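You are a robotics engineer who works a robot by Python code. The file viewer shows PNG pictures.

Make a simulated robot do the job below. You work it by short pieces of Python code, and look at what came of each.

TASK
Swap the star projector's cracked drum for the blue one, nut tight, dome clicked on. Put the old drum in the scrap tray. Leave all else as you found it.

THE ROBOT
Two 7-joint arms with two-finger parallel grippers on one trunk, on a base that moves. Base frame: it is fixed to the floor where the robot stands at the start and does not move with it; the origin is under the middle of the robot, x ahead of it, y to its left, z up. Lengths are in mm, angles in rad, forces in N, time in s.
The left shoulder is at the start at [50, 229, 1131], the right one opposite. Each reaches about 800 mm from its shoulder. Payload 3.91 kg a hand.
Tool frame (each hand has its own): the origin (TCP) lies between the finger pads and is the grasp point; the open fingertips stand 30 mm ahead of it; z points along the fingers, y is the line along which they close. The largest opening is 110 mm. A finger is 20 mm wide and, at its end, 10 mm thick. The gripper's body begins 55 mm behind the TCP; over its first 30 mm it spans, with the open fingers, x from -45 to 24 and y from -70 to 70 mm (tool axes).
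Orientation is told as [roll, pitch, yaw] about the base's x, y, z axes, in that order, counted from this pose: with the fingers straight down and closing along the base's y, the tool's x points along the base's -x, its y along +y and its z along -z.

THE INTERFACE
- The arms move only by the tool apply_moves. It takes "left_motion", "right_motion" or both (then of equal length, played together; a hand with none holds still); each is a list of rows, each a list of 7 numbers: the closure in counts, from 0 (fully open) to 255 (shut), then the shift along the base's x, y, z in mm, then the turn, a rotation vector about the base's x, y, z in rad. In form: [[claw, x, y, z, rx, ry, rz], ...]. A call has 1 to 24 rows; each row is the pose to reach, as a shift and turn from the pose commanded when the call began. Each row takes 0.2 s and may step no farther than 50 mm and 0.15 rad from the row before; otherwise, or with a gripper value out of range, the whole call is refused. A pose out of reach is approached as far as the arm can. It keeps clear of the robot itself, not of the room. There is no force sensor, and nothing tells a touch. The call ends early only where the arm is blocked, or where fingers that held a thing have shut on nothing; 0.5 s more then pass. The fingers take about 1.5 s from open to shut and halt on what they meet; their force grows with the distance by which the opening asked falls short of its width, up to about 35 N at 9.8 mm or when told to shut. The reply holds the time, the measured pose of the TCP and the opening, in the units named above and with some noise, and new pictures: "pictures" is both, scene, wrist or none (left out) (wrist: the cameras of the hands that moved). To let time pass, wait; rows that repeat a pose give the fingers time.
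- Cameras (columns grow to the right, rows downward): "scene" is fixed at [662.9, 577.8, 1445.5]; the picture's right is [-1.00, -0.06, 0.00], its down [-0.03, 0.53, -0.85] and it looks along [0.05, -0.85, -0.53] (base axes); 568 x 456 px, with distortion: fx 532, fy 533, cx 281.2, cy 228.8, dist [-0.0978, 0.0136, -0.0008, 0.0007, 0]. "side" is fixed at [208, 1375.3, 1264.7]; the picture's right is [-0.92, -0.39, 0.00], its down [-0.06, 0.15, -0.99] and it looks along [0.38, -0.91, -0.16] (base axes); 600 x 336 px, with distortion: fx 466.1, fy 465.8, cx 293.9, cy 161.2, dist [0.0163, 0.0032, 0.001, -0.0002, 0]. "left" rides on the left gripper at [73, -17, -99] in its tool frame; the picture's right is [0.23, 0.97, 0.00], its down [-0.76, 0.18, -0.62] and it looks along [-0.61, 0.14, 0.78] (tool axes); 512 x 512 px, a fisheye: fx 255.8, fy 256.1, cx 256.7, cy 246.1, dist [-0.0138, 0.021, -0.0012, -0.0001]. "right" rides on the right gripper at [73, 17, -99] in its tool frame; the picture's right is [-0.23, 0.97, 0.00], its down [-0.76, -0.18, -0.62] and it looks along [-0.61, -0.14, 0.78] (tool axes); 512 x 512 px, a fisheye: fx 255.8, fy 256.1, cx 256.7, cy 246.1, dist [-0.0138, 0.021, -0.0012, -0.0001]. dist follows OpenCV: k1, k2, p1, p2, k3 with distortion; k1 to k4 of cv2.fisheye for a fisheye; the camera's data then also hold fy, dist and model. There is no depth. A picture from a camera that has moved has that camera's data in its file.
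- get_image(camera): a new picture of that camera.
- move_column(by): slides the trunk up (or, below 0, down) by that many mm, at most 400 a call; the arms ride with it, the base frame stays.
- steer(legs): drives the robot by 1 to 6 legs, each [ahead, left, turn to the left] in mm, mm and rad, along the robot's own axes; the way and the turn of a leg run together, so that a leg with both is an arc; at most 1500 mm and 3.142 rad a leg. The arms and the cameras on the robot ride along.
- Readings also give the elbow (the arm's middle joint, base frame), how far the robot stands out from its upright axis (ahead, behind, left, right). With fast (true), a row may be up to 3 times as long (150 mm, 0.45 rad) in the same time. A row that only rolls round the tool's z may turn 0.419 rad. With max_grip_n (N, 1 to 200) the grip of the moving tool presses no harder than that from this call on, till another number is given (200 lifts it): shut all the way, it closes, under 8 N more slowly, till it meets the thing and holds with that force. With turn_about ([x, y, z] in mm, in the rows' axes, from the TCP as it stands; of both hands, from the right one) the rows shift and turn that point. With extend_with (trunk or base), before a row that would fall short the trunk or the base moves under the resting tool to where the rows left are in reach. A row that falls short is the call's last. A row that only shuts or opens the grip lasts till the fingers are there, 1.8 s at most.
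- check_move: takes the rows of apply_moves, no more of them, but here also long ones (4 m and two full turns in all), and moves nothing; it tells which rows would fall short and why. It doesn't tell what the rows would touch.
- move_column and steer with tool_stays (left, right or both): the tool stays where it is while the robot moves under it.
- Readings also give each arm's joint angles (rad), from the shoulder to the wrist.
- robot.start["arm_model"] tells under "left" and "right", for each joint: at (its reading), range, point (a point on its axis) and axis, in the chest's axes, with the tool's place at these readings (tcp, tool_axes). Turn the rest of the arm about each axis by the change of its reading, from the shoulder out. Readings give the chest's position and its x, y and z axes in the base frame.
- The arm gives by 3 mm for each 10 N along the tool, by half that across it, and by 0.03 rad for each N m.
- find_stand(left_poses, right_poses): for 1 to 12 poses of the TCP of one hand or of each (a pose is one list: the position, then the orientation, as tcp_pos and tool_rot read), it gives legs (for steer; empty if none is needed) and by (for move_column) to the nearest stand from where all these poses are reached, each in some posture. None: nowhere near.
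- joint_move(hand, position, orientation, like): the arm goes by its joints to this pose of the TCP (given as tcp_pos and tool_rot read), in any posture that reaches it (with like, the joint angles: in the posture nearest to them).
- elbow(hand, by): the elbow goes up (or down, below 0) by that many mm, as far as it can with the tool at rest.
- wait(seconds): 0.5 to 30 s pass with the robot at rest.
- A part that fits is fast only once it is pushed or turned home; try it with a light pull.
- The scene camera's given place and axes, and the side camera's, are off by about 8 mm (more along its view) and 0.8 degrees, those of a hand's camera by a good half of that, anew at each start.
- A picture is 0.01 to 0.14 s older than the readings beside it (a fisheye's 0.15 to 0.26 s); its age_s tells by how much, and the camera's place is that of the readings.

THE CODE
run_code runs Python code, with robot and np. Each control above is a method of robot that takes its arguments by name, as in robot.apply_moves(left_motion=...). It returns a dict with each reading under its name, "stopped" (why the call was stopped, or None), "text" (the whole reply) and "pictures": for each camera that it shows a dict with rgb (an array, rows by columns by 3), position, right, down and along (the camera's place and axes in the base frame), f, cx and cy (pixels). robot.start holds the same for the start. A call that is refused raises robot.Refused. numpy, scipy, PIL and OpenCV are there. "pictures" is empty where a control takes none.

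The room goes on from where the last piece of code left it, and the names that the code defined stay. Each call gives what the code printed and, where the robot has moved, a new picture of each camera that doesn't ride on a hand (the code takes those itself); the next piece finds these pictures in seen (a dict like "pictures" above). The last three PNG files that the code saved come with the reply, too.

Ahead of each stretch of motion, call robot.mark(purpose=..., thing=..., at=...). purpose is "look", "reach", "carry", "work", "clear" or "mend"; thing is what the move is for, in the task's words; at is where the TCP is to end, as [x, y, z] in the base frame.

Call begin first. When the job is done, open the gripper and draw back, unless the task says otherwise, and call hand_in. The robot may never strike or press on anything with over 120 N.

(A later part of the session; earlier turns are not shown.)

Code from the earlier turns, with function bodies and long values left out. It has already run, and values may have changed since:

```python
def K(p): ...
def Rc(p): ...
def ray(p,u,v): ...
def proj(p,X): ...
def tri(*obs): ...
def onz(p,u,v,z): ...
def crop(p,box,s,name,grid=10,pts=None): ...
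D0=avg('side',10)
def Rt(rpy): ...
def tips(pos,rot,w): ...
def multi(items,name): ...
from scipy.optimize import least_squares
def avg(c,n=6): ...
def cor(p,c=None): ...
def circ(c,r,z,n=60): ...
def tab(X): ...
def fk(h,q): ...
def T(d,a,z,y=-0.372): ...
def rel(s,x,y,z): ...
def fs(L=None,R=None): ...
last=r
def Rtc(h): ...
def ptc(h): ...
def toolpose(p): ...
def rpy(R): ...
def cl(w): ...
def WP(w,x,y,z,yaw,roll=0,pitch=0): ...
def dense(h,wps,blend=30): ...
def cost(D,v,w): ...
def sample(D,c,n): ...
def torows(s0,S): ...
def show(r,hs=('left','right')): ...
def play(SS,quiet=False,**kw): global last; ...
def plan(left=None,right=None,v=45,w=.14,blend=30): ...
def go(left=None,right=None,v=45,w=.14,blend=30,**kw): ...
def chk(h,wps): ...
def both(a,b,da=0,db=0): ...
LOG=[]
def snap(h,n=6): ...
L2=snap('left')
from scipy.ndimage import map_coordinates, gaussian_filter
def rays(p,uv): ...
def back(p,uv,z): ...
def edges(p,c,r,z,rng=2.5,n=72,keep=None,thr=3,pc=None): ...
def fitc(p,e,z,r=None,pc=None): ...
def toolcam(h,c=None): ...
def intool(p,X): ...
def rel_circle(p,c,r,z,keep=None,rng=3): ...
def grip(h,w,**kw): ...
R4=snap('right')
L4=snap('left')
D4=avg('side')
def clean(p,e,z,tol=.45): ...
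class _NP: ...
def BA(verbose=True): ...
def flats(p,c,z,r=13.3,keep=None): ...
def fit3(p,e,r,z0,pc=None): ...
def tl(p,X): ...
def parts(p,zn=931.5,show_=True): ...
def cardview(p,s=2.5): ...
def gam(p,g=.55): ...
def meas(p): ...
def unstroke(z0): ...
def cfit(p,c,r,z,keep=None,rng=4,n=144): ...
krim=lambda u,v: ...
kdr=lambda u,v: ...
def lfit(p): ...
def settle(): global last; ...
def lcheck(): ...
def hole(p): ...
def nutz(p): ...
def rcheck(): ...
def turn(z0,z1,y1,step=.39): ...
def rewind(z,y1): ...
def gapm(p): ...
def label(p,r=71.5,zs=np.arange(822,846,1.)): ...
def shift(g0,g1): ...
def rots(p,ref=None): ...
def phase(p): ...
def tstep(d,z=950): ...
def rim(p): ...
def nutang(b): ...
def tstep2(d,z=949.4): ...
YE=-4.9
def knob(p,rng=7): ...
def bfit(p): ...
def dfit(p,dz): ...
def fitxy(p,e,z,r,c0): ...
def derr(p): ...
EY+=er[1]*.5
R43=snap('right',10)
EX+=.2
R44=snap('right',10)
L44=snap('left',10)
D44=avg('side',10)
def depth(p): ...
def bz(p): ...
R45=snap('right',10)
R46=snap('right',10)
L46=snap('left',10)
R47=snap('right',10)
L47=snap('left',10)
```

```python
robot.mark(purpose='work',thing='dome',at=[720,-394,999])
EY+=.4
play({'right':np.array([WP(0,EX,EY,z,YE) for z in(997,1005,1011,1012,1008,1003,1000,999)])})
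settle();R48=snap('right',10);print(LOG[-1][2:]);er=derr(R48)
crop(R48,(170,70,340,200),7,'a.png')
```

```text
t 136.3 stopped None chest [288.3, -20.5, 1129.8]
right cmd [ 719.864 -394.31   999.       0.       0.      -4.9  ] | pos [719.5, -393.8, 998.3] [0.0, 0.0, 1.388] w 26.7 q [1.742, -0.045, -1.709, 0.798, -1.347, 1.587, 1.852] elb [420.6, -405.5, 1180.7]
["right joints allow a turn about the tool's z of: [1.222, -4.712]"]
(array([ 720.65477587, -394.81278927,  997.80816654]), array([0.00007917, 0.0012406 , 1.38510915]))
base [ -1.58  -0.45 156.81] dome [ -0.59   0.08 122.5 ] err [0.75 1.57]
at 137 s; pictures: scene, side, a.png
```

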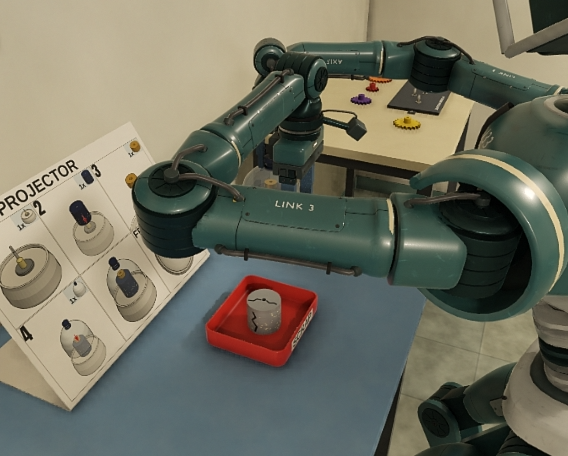

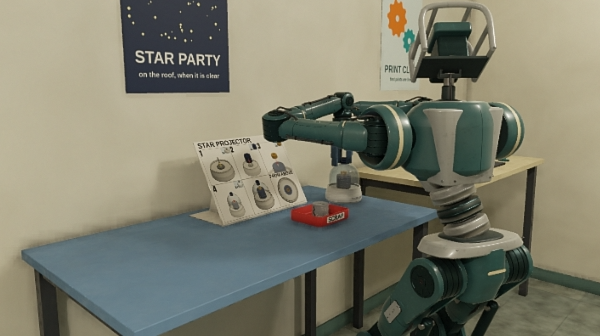

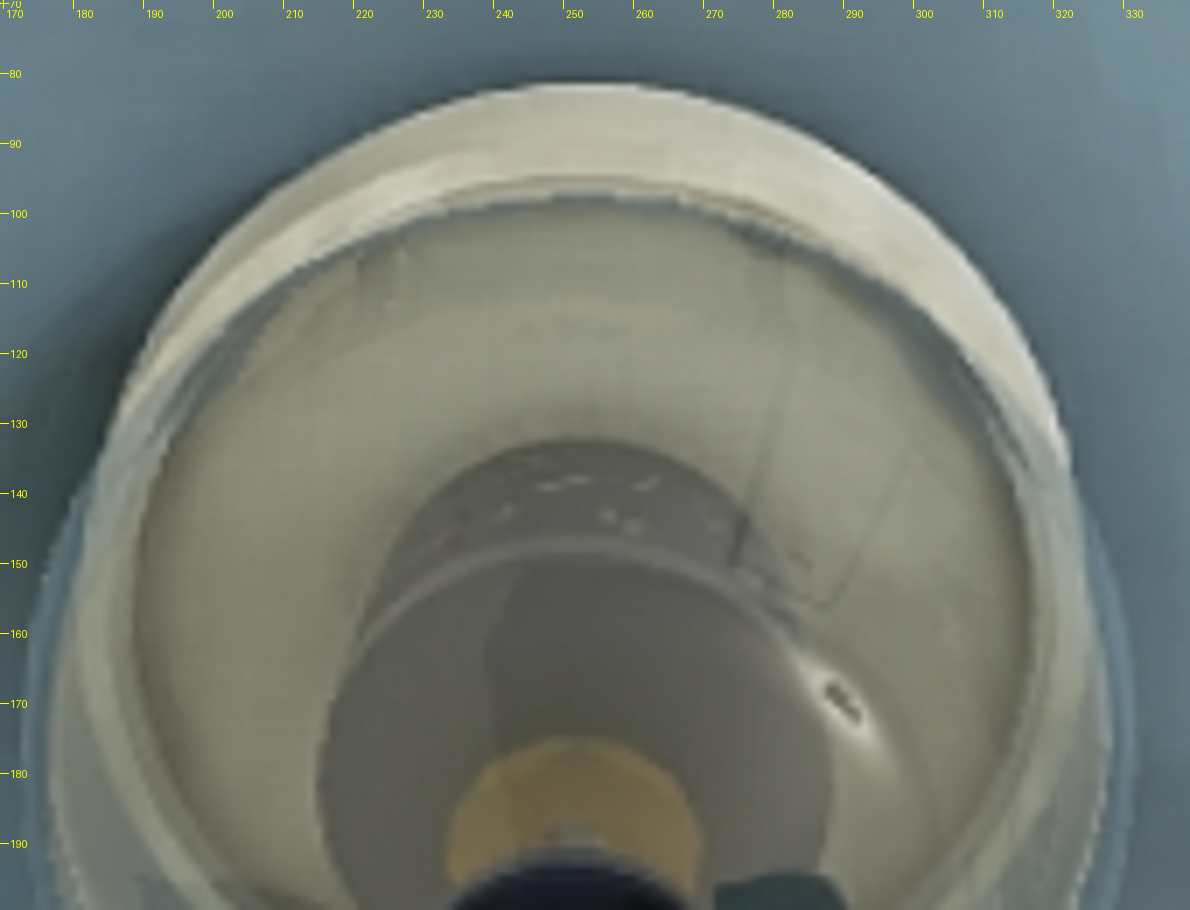

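```python
EX+=er[0]*.6;EY+=er[1]*.55
go(right=[WP(0,EX,EY,998.5,YE)])
settle();R49=snap('right',10);print(LOG[-1][2:]);er=derr(R49)
crop(R49,(170,70,340,200),7,'a.png')
```

```text
t 137.2 stopped None chest [288.3, -20.5, 1129.8]
right cmd [ 720.316 -393.447  998.5      0.       0.      -4.9  ] | pos [719.2, -393.9, 998.3] [0.0, 0.0, 1.388] w 26.7 q [1.74, -0.045, -1.709, 0.801, -1.347, 1.585, 1.855] elb [420.6, -405.5, 1180.7]
["right joints allow a turn about the tool's z of: [1.222, -4.712]"]
(array([ 719.18147822, -392.83993432,  996.84500194]), array([0.00169609, 0.00036046, 1.38703313]))
base [ -0.46  -0.65 155.84] dome [  0.83  -0.62 122.5 ] err [0.74 0.43]
at 138 s; pictures: scene, side, a.png
```

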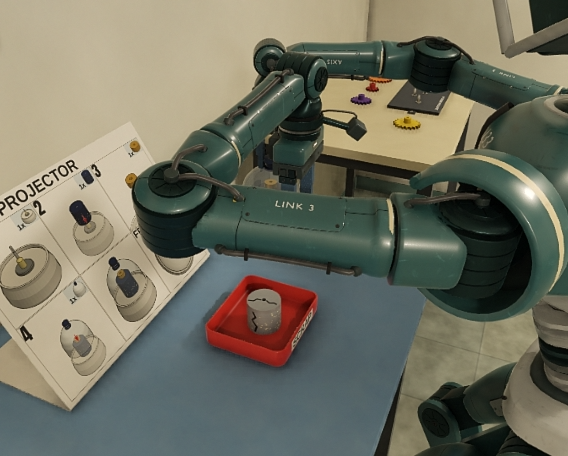

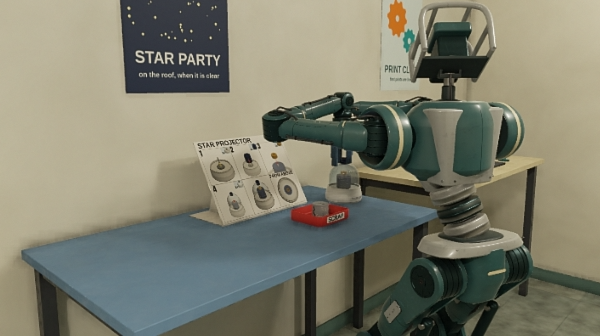

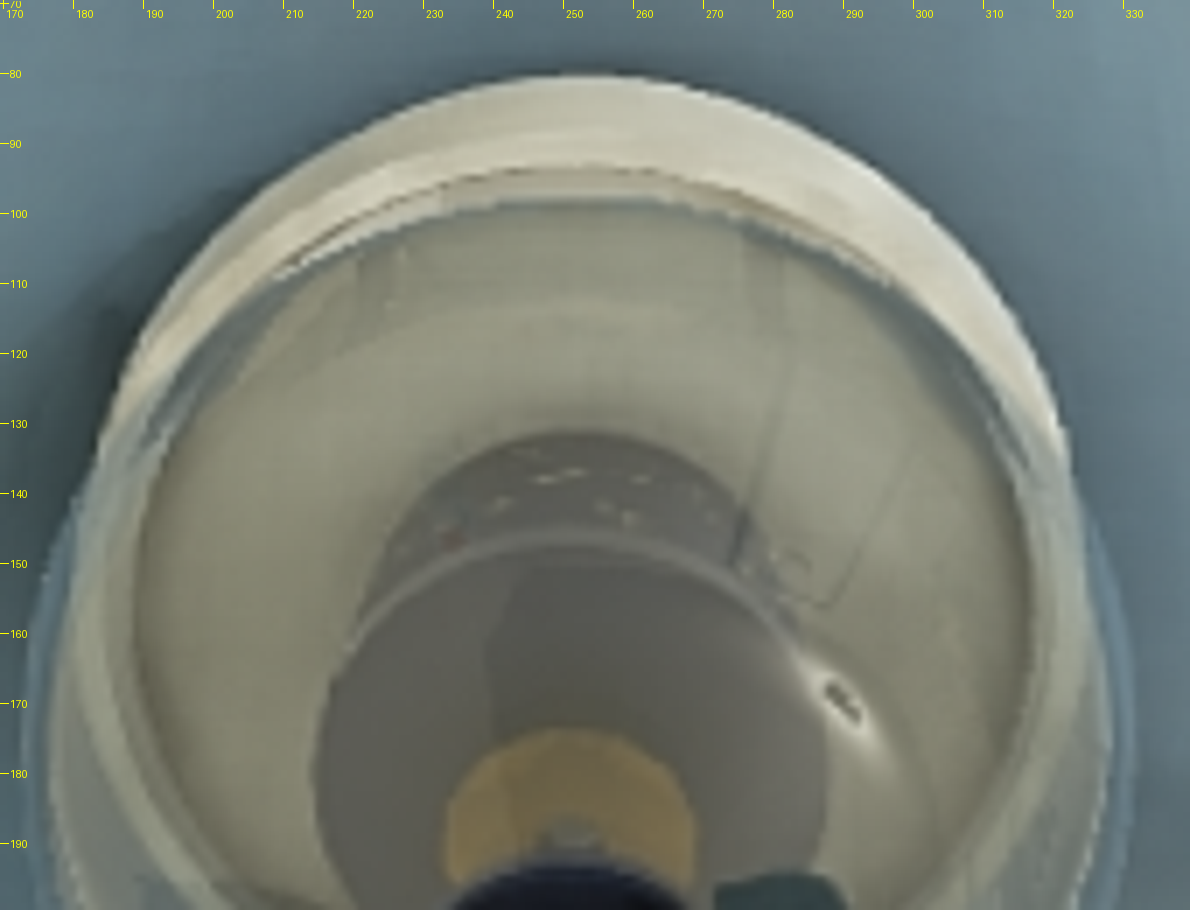

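```python
EX+=.45;EY+=.2
robot.mark(purpose='work',thing='dome',at=[720,-393,989])
play({'right':np.array([WP(0,EX,EY,z,YE) for z in(998,996.5,994,991,988,985,982,980)])},quiet=True)
settle();R50=snap('right',10);b50=bz(R50);print(last['right_tcp_pos'],LOG[-1][2].round(1),b50)
if b50[0][2]<146.2:
    play({'right':np.array([WP(0,EX,EY,z,YE) for z in(983.5,987,988.5,989.5,990.3,990.7)])},quiet=True);settle()
R51=snap('right',10);L51=snap('left',10);print(last['right_tcp_pos'],LOG[-2][2].round(1),bz(R51))
multi([(p,(160,70,350,280),3.5) for p in(R46,R51)],'a.png')
multi([(p,(20,140,170,300),4.5) for p in(L46,L51)],'b.png')
```

```text
[721.2, -393.4, 990.0] [ 719.2 -394.2  990. ] (array([ -0.13,   0.02, 145.08]), 'nut edge', np.float64(178.36), 'knob edge', np.float64(255.78))
[721.3, -393.4, 990.1] [ 719.2 -394.1  990. ] (array([ -0.16,  -0.  , 145.11]), 'nut edge', np.float64(178.45), 'knob edge', np.float64(255.77))
at 142 s; pictures: scene, side, a.png, b.png
```

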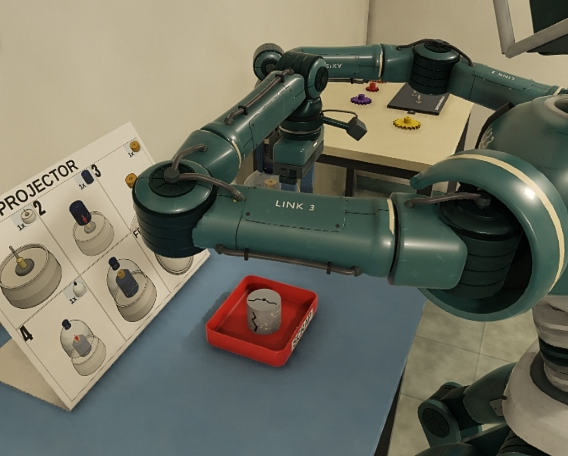

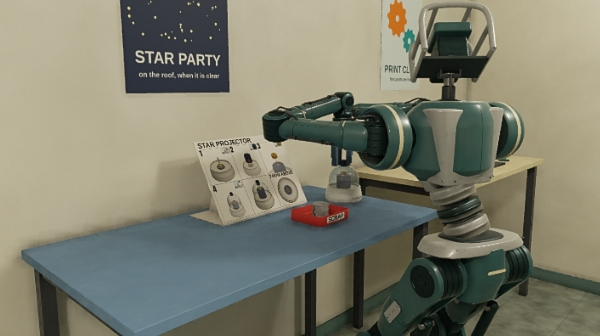

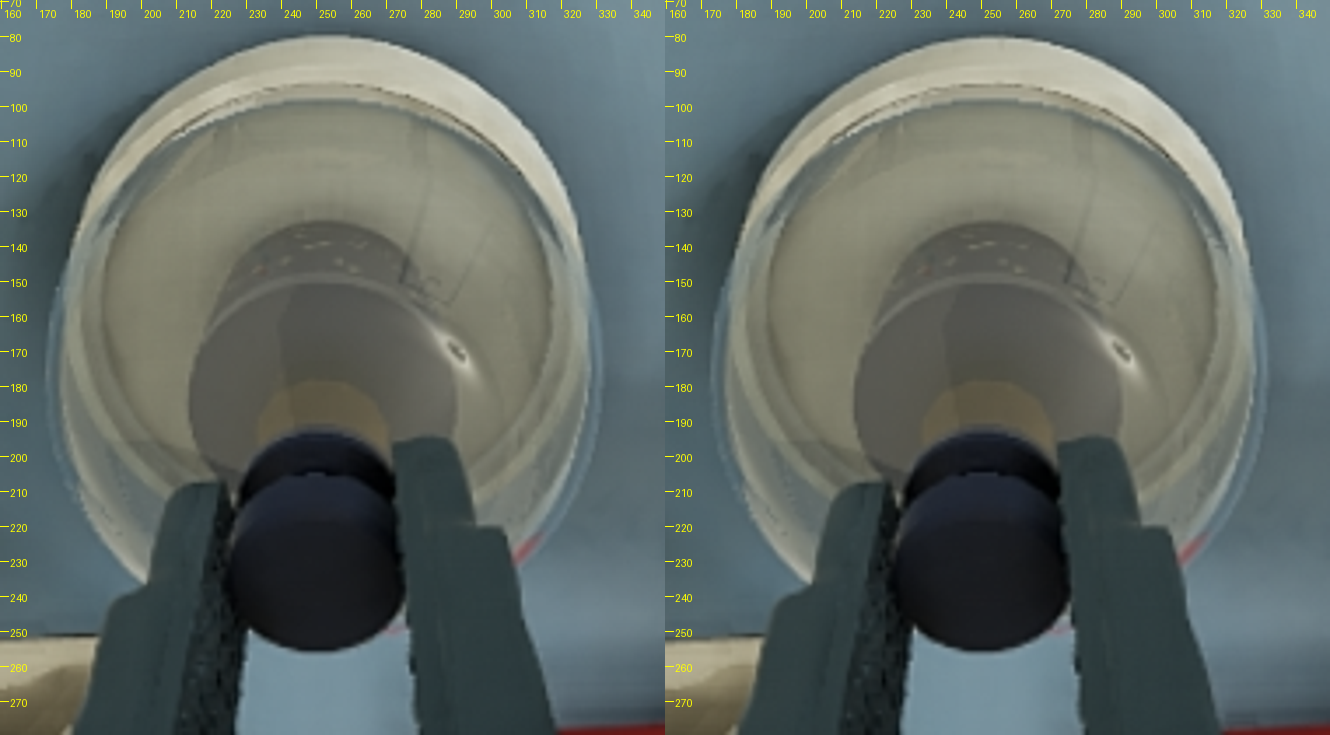

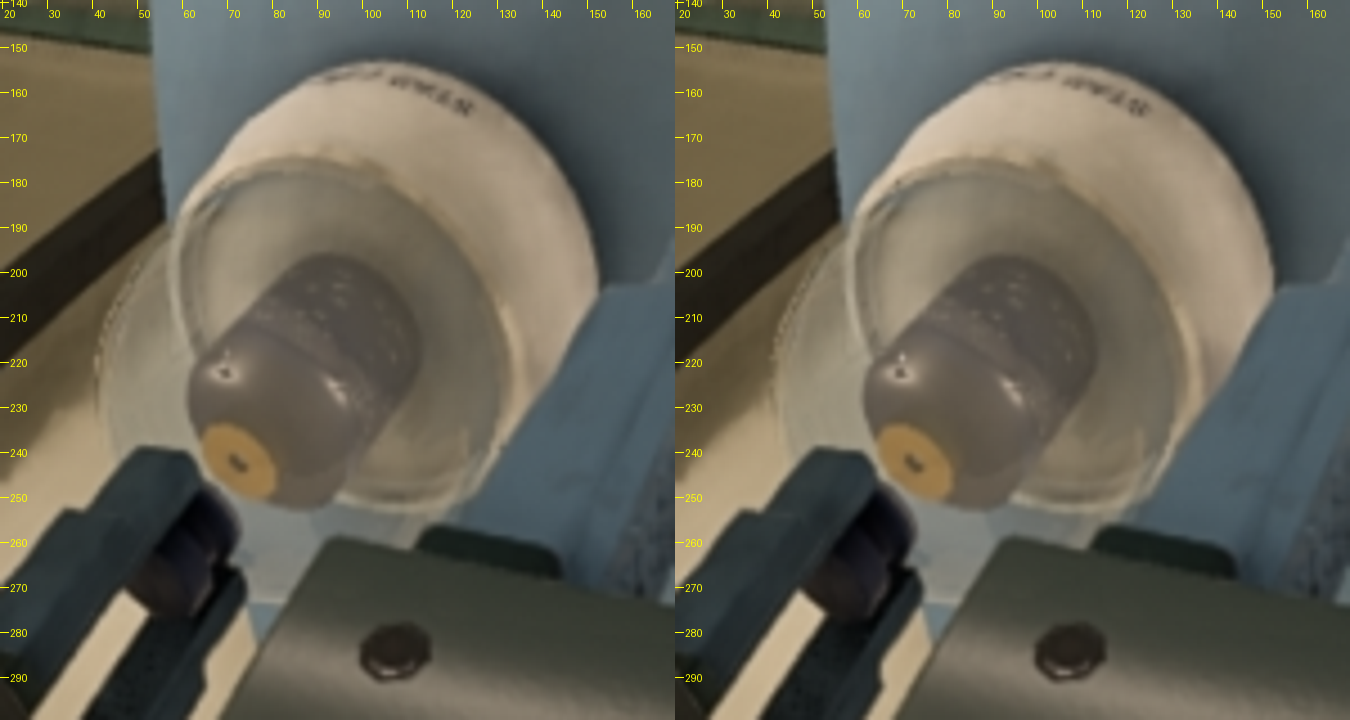

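```python
robot.mark(purpose='clear',thing='dome',at=[570,-430,1065])
play({'right':np.array([WP(0,EX,EY,989,YE),WP(55,EX,EY,989,YE)])},quiet=True)
go(right=[WP(60,EX,EY,1055,YE),WP(110,570,-430,1065,YE)],v=32,blend=20)
settle();L52=snap('left',12);D52=avg('side',16);S52=avg('scene',6);R52=snap('right')
def kz(p):
    pc=cor(p)
    en=edges(p,[720.5,-394.5],12.85,931.5,rng=2,n=90,keep=lambda u,v:v<247);N=fitxy(p,en,931.5,12.85,[720,-394])
    e=edges(p,N,13.68,978,rng=2,n=120,keep=lambda u,v:True);c=proj(pc,[*N,978])[0];dn=proj(pc,[*N,990])[0]-c;dn/=np.linalg.norm(dn)
    e=e[((e-c)@dn>2.5)&(e[:,0]<60)]
    z=least_squares(lambda z:np.linalg.norm(back(pc,e,z[0])[:,:2]-N,axis=1)-13.68,[978.],loss='cauchy',f_scale=.4).x[0];print(N.round(2),'knob top',round(z,2),len(e));return np.r_[en,e]
e0=kz(L2);e1=kz(L52)
multi([(L2,(30,145,160,290),5,dict(pts=e0)),(L52,(30,145,160,290),5,dict(pts=e1))],'a.png')
multi([(D0,(255,145,375,240),5.5),(D52,(255,145,375,240),5.5)],'b.png')
for p in(D0,D52): print(p['rgb'][156:168,342:346].astype(float).mean((1,2)).round(0))
crop(L52,(0,0,512,512),2,'c.png',grid=50)
```

```text
t 144.8 stopped None chest [287.5, -20.6, 1131.2]
right cmd [ 570.  -430.  1065.     0.     0.    -4.9] | pos [570.8, -429.8, 1064.3] [-0.002, 0.004, 1.386] w 109.8 q [1.916, 0.496, -1.667, 1.534, -1.274, 1.653, 2.054] elb [280.9, -498.3, 1222.7]
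["right joints allow a turn about the tool's z of: [1.222, -5.061]"]
[ 719.98 -393.63] knob top 977.68 33
[ 720.65 -393.67] knob top 977.65 40
[167. 168. 170. 126.  55.  36.  38.  41.  37.  33.  80. 125.]
[159. 161. 162. 121.  42.  17.  22.  26.  24.  28.  70. 115.]
at 145 s; pictures: scene, side, a.png, b.png, c.png
```

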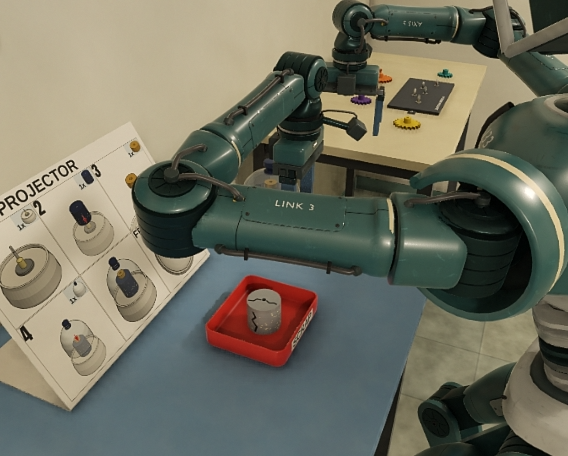

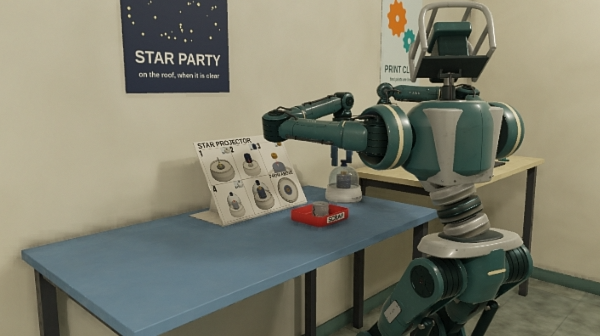

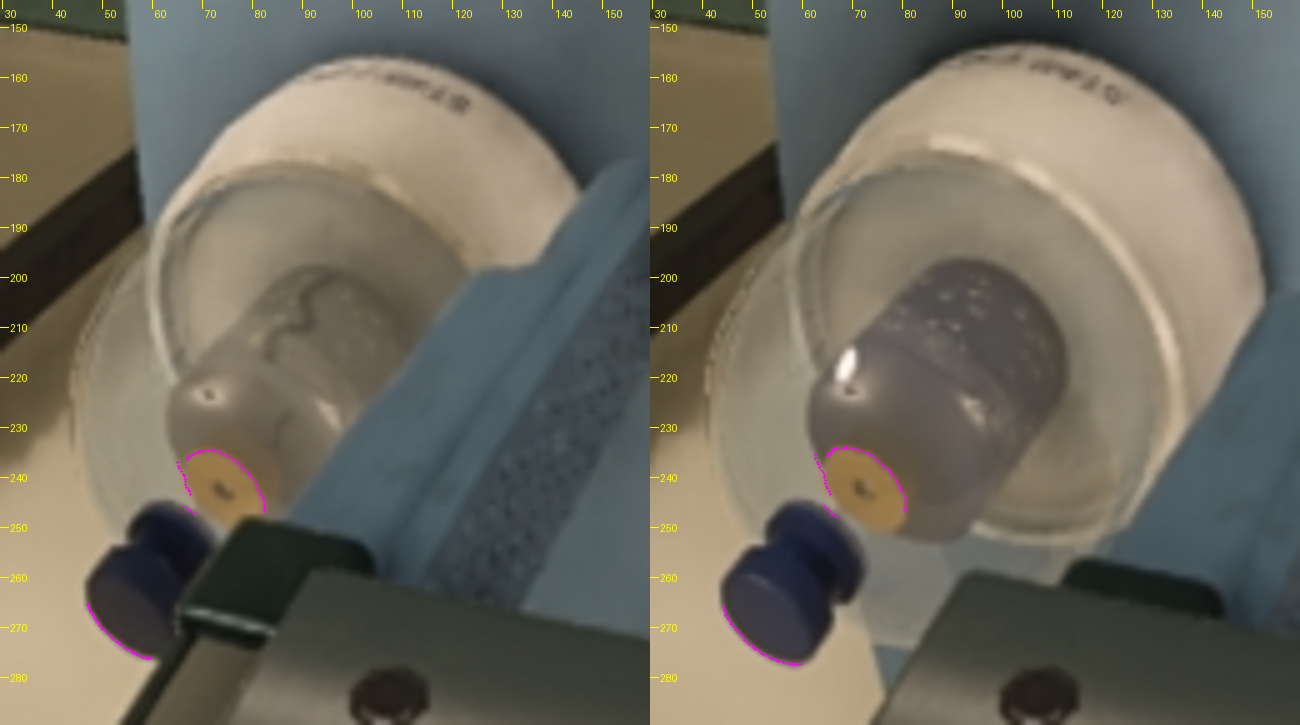

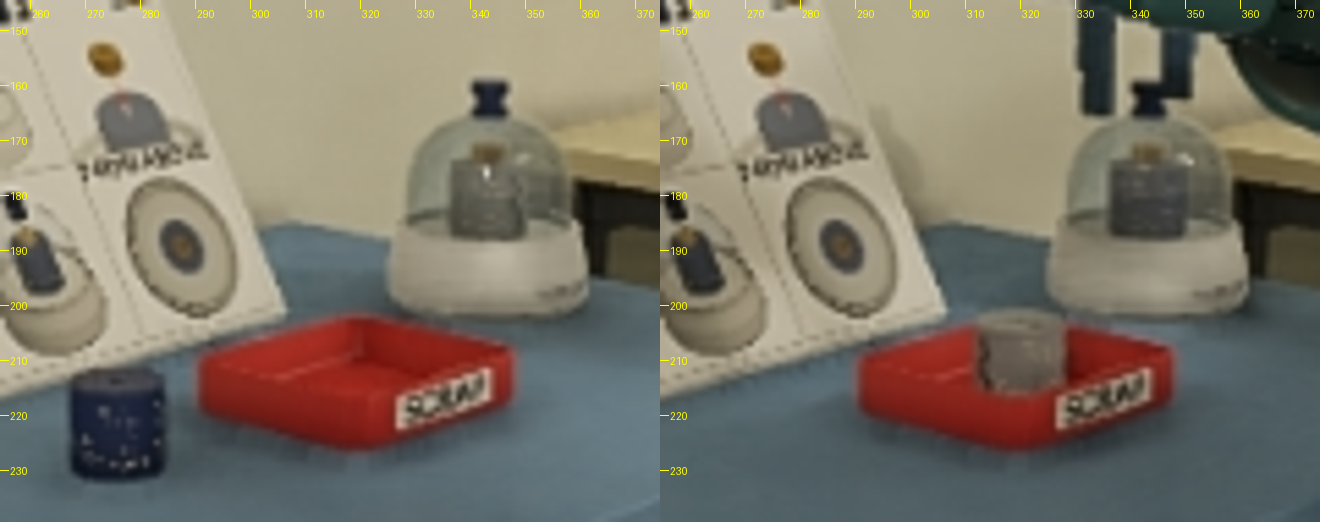

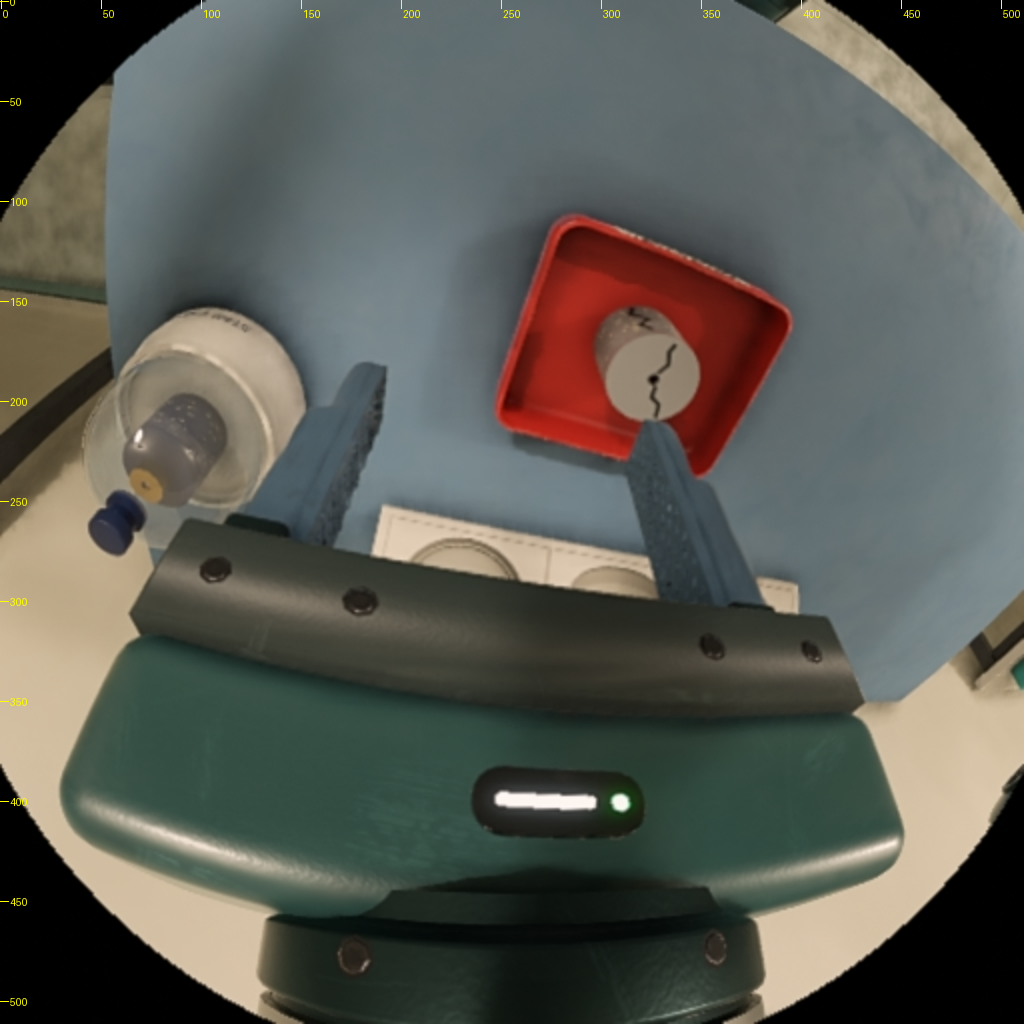

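Request:
hand_in()

```text
Handed in.
```

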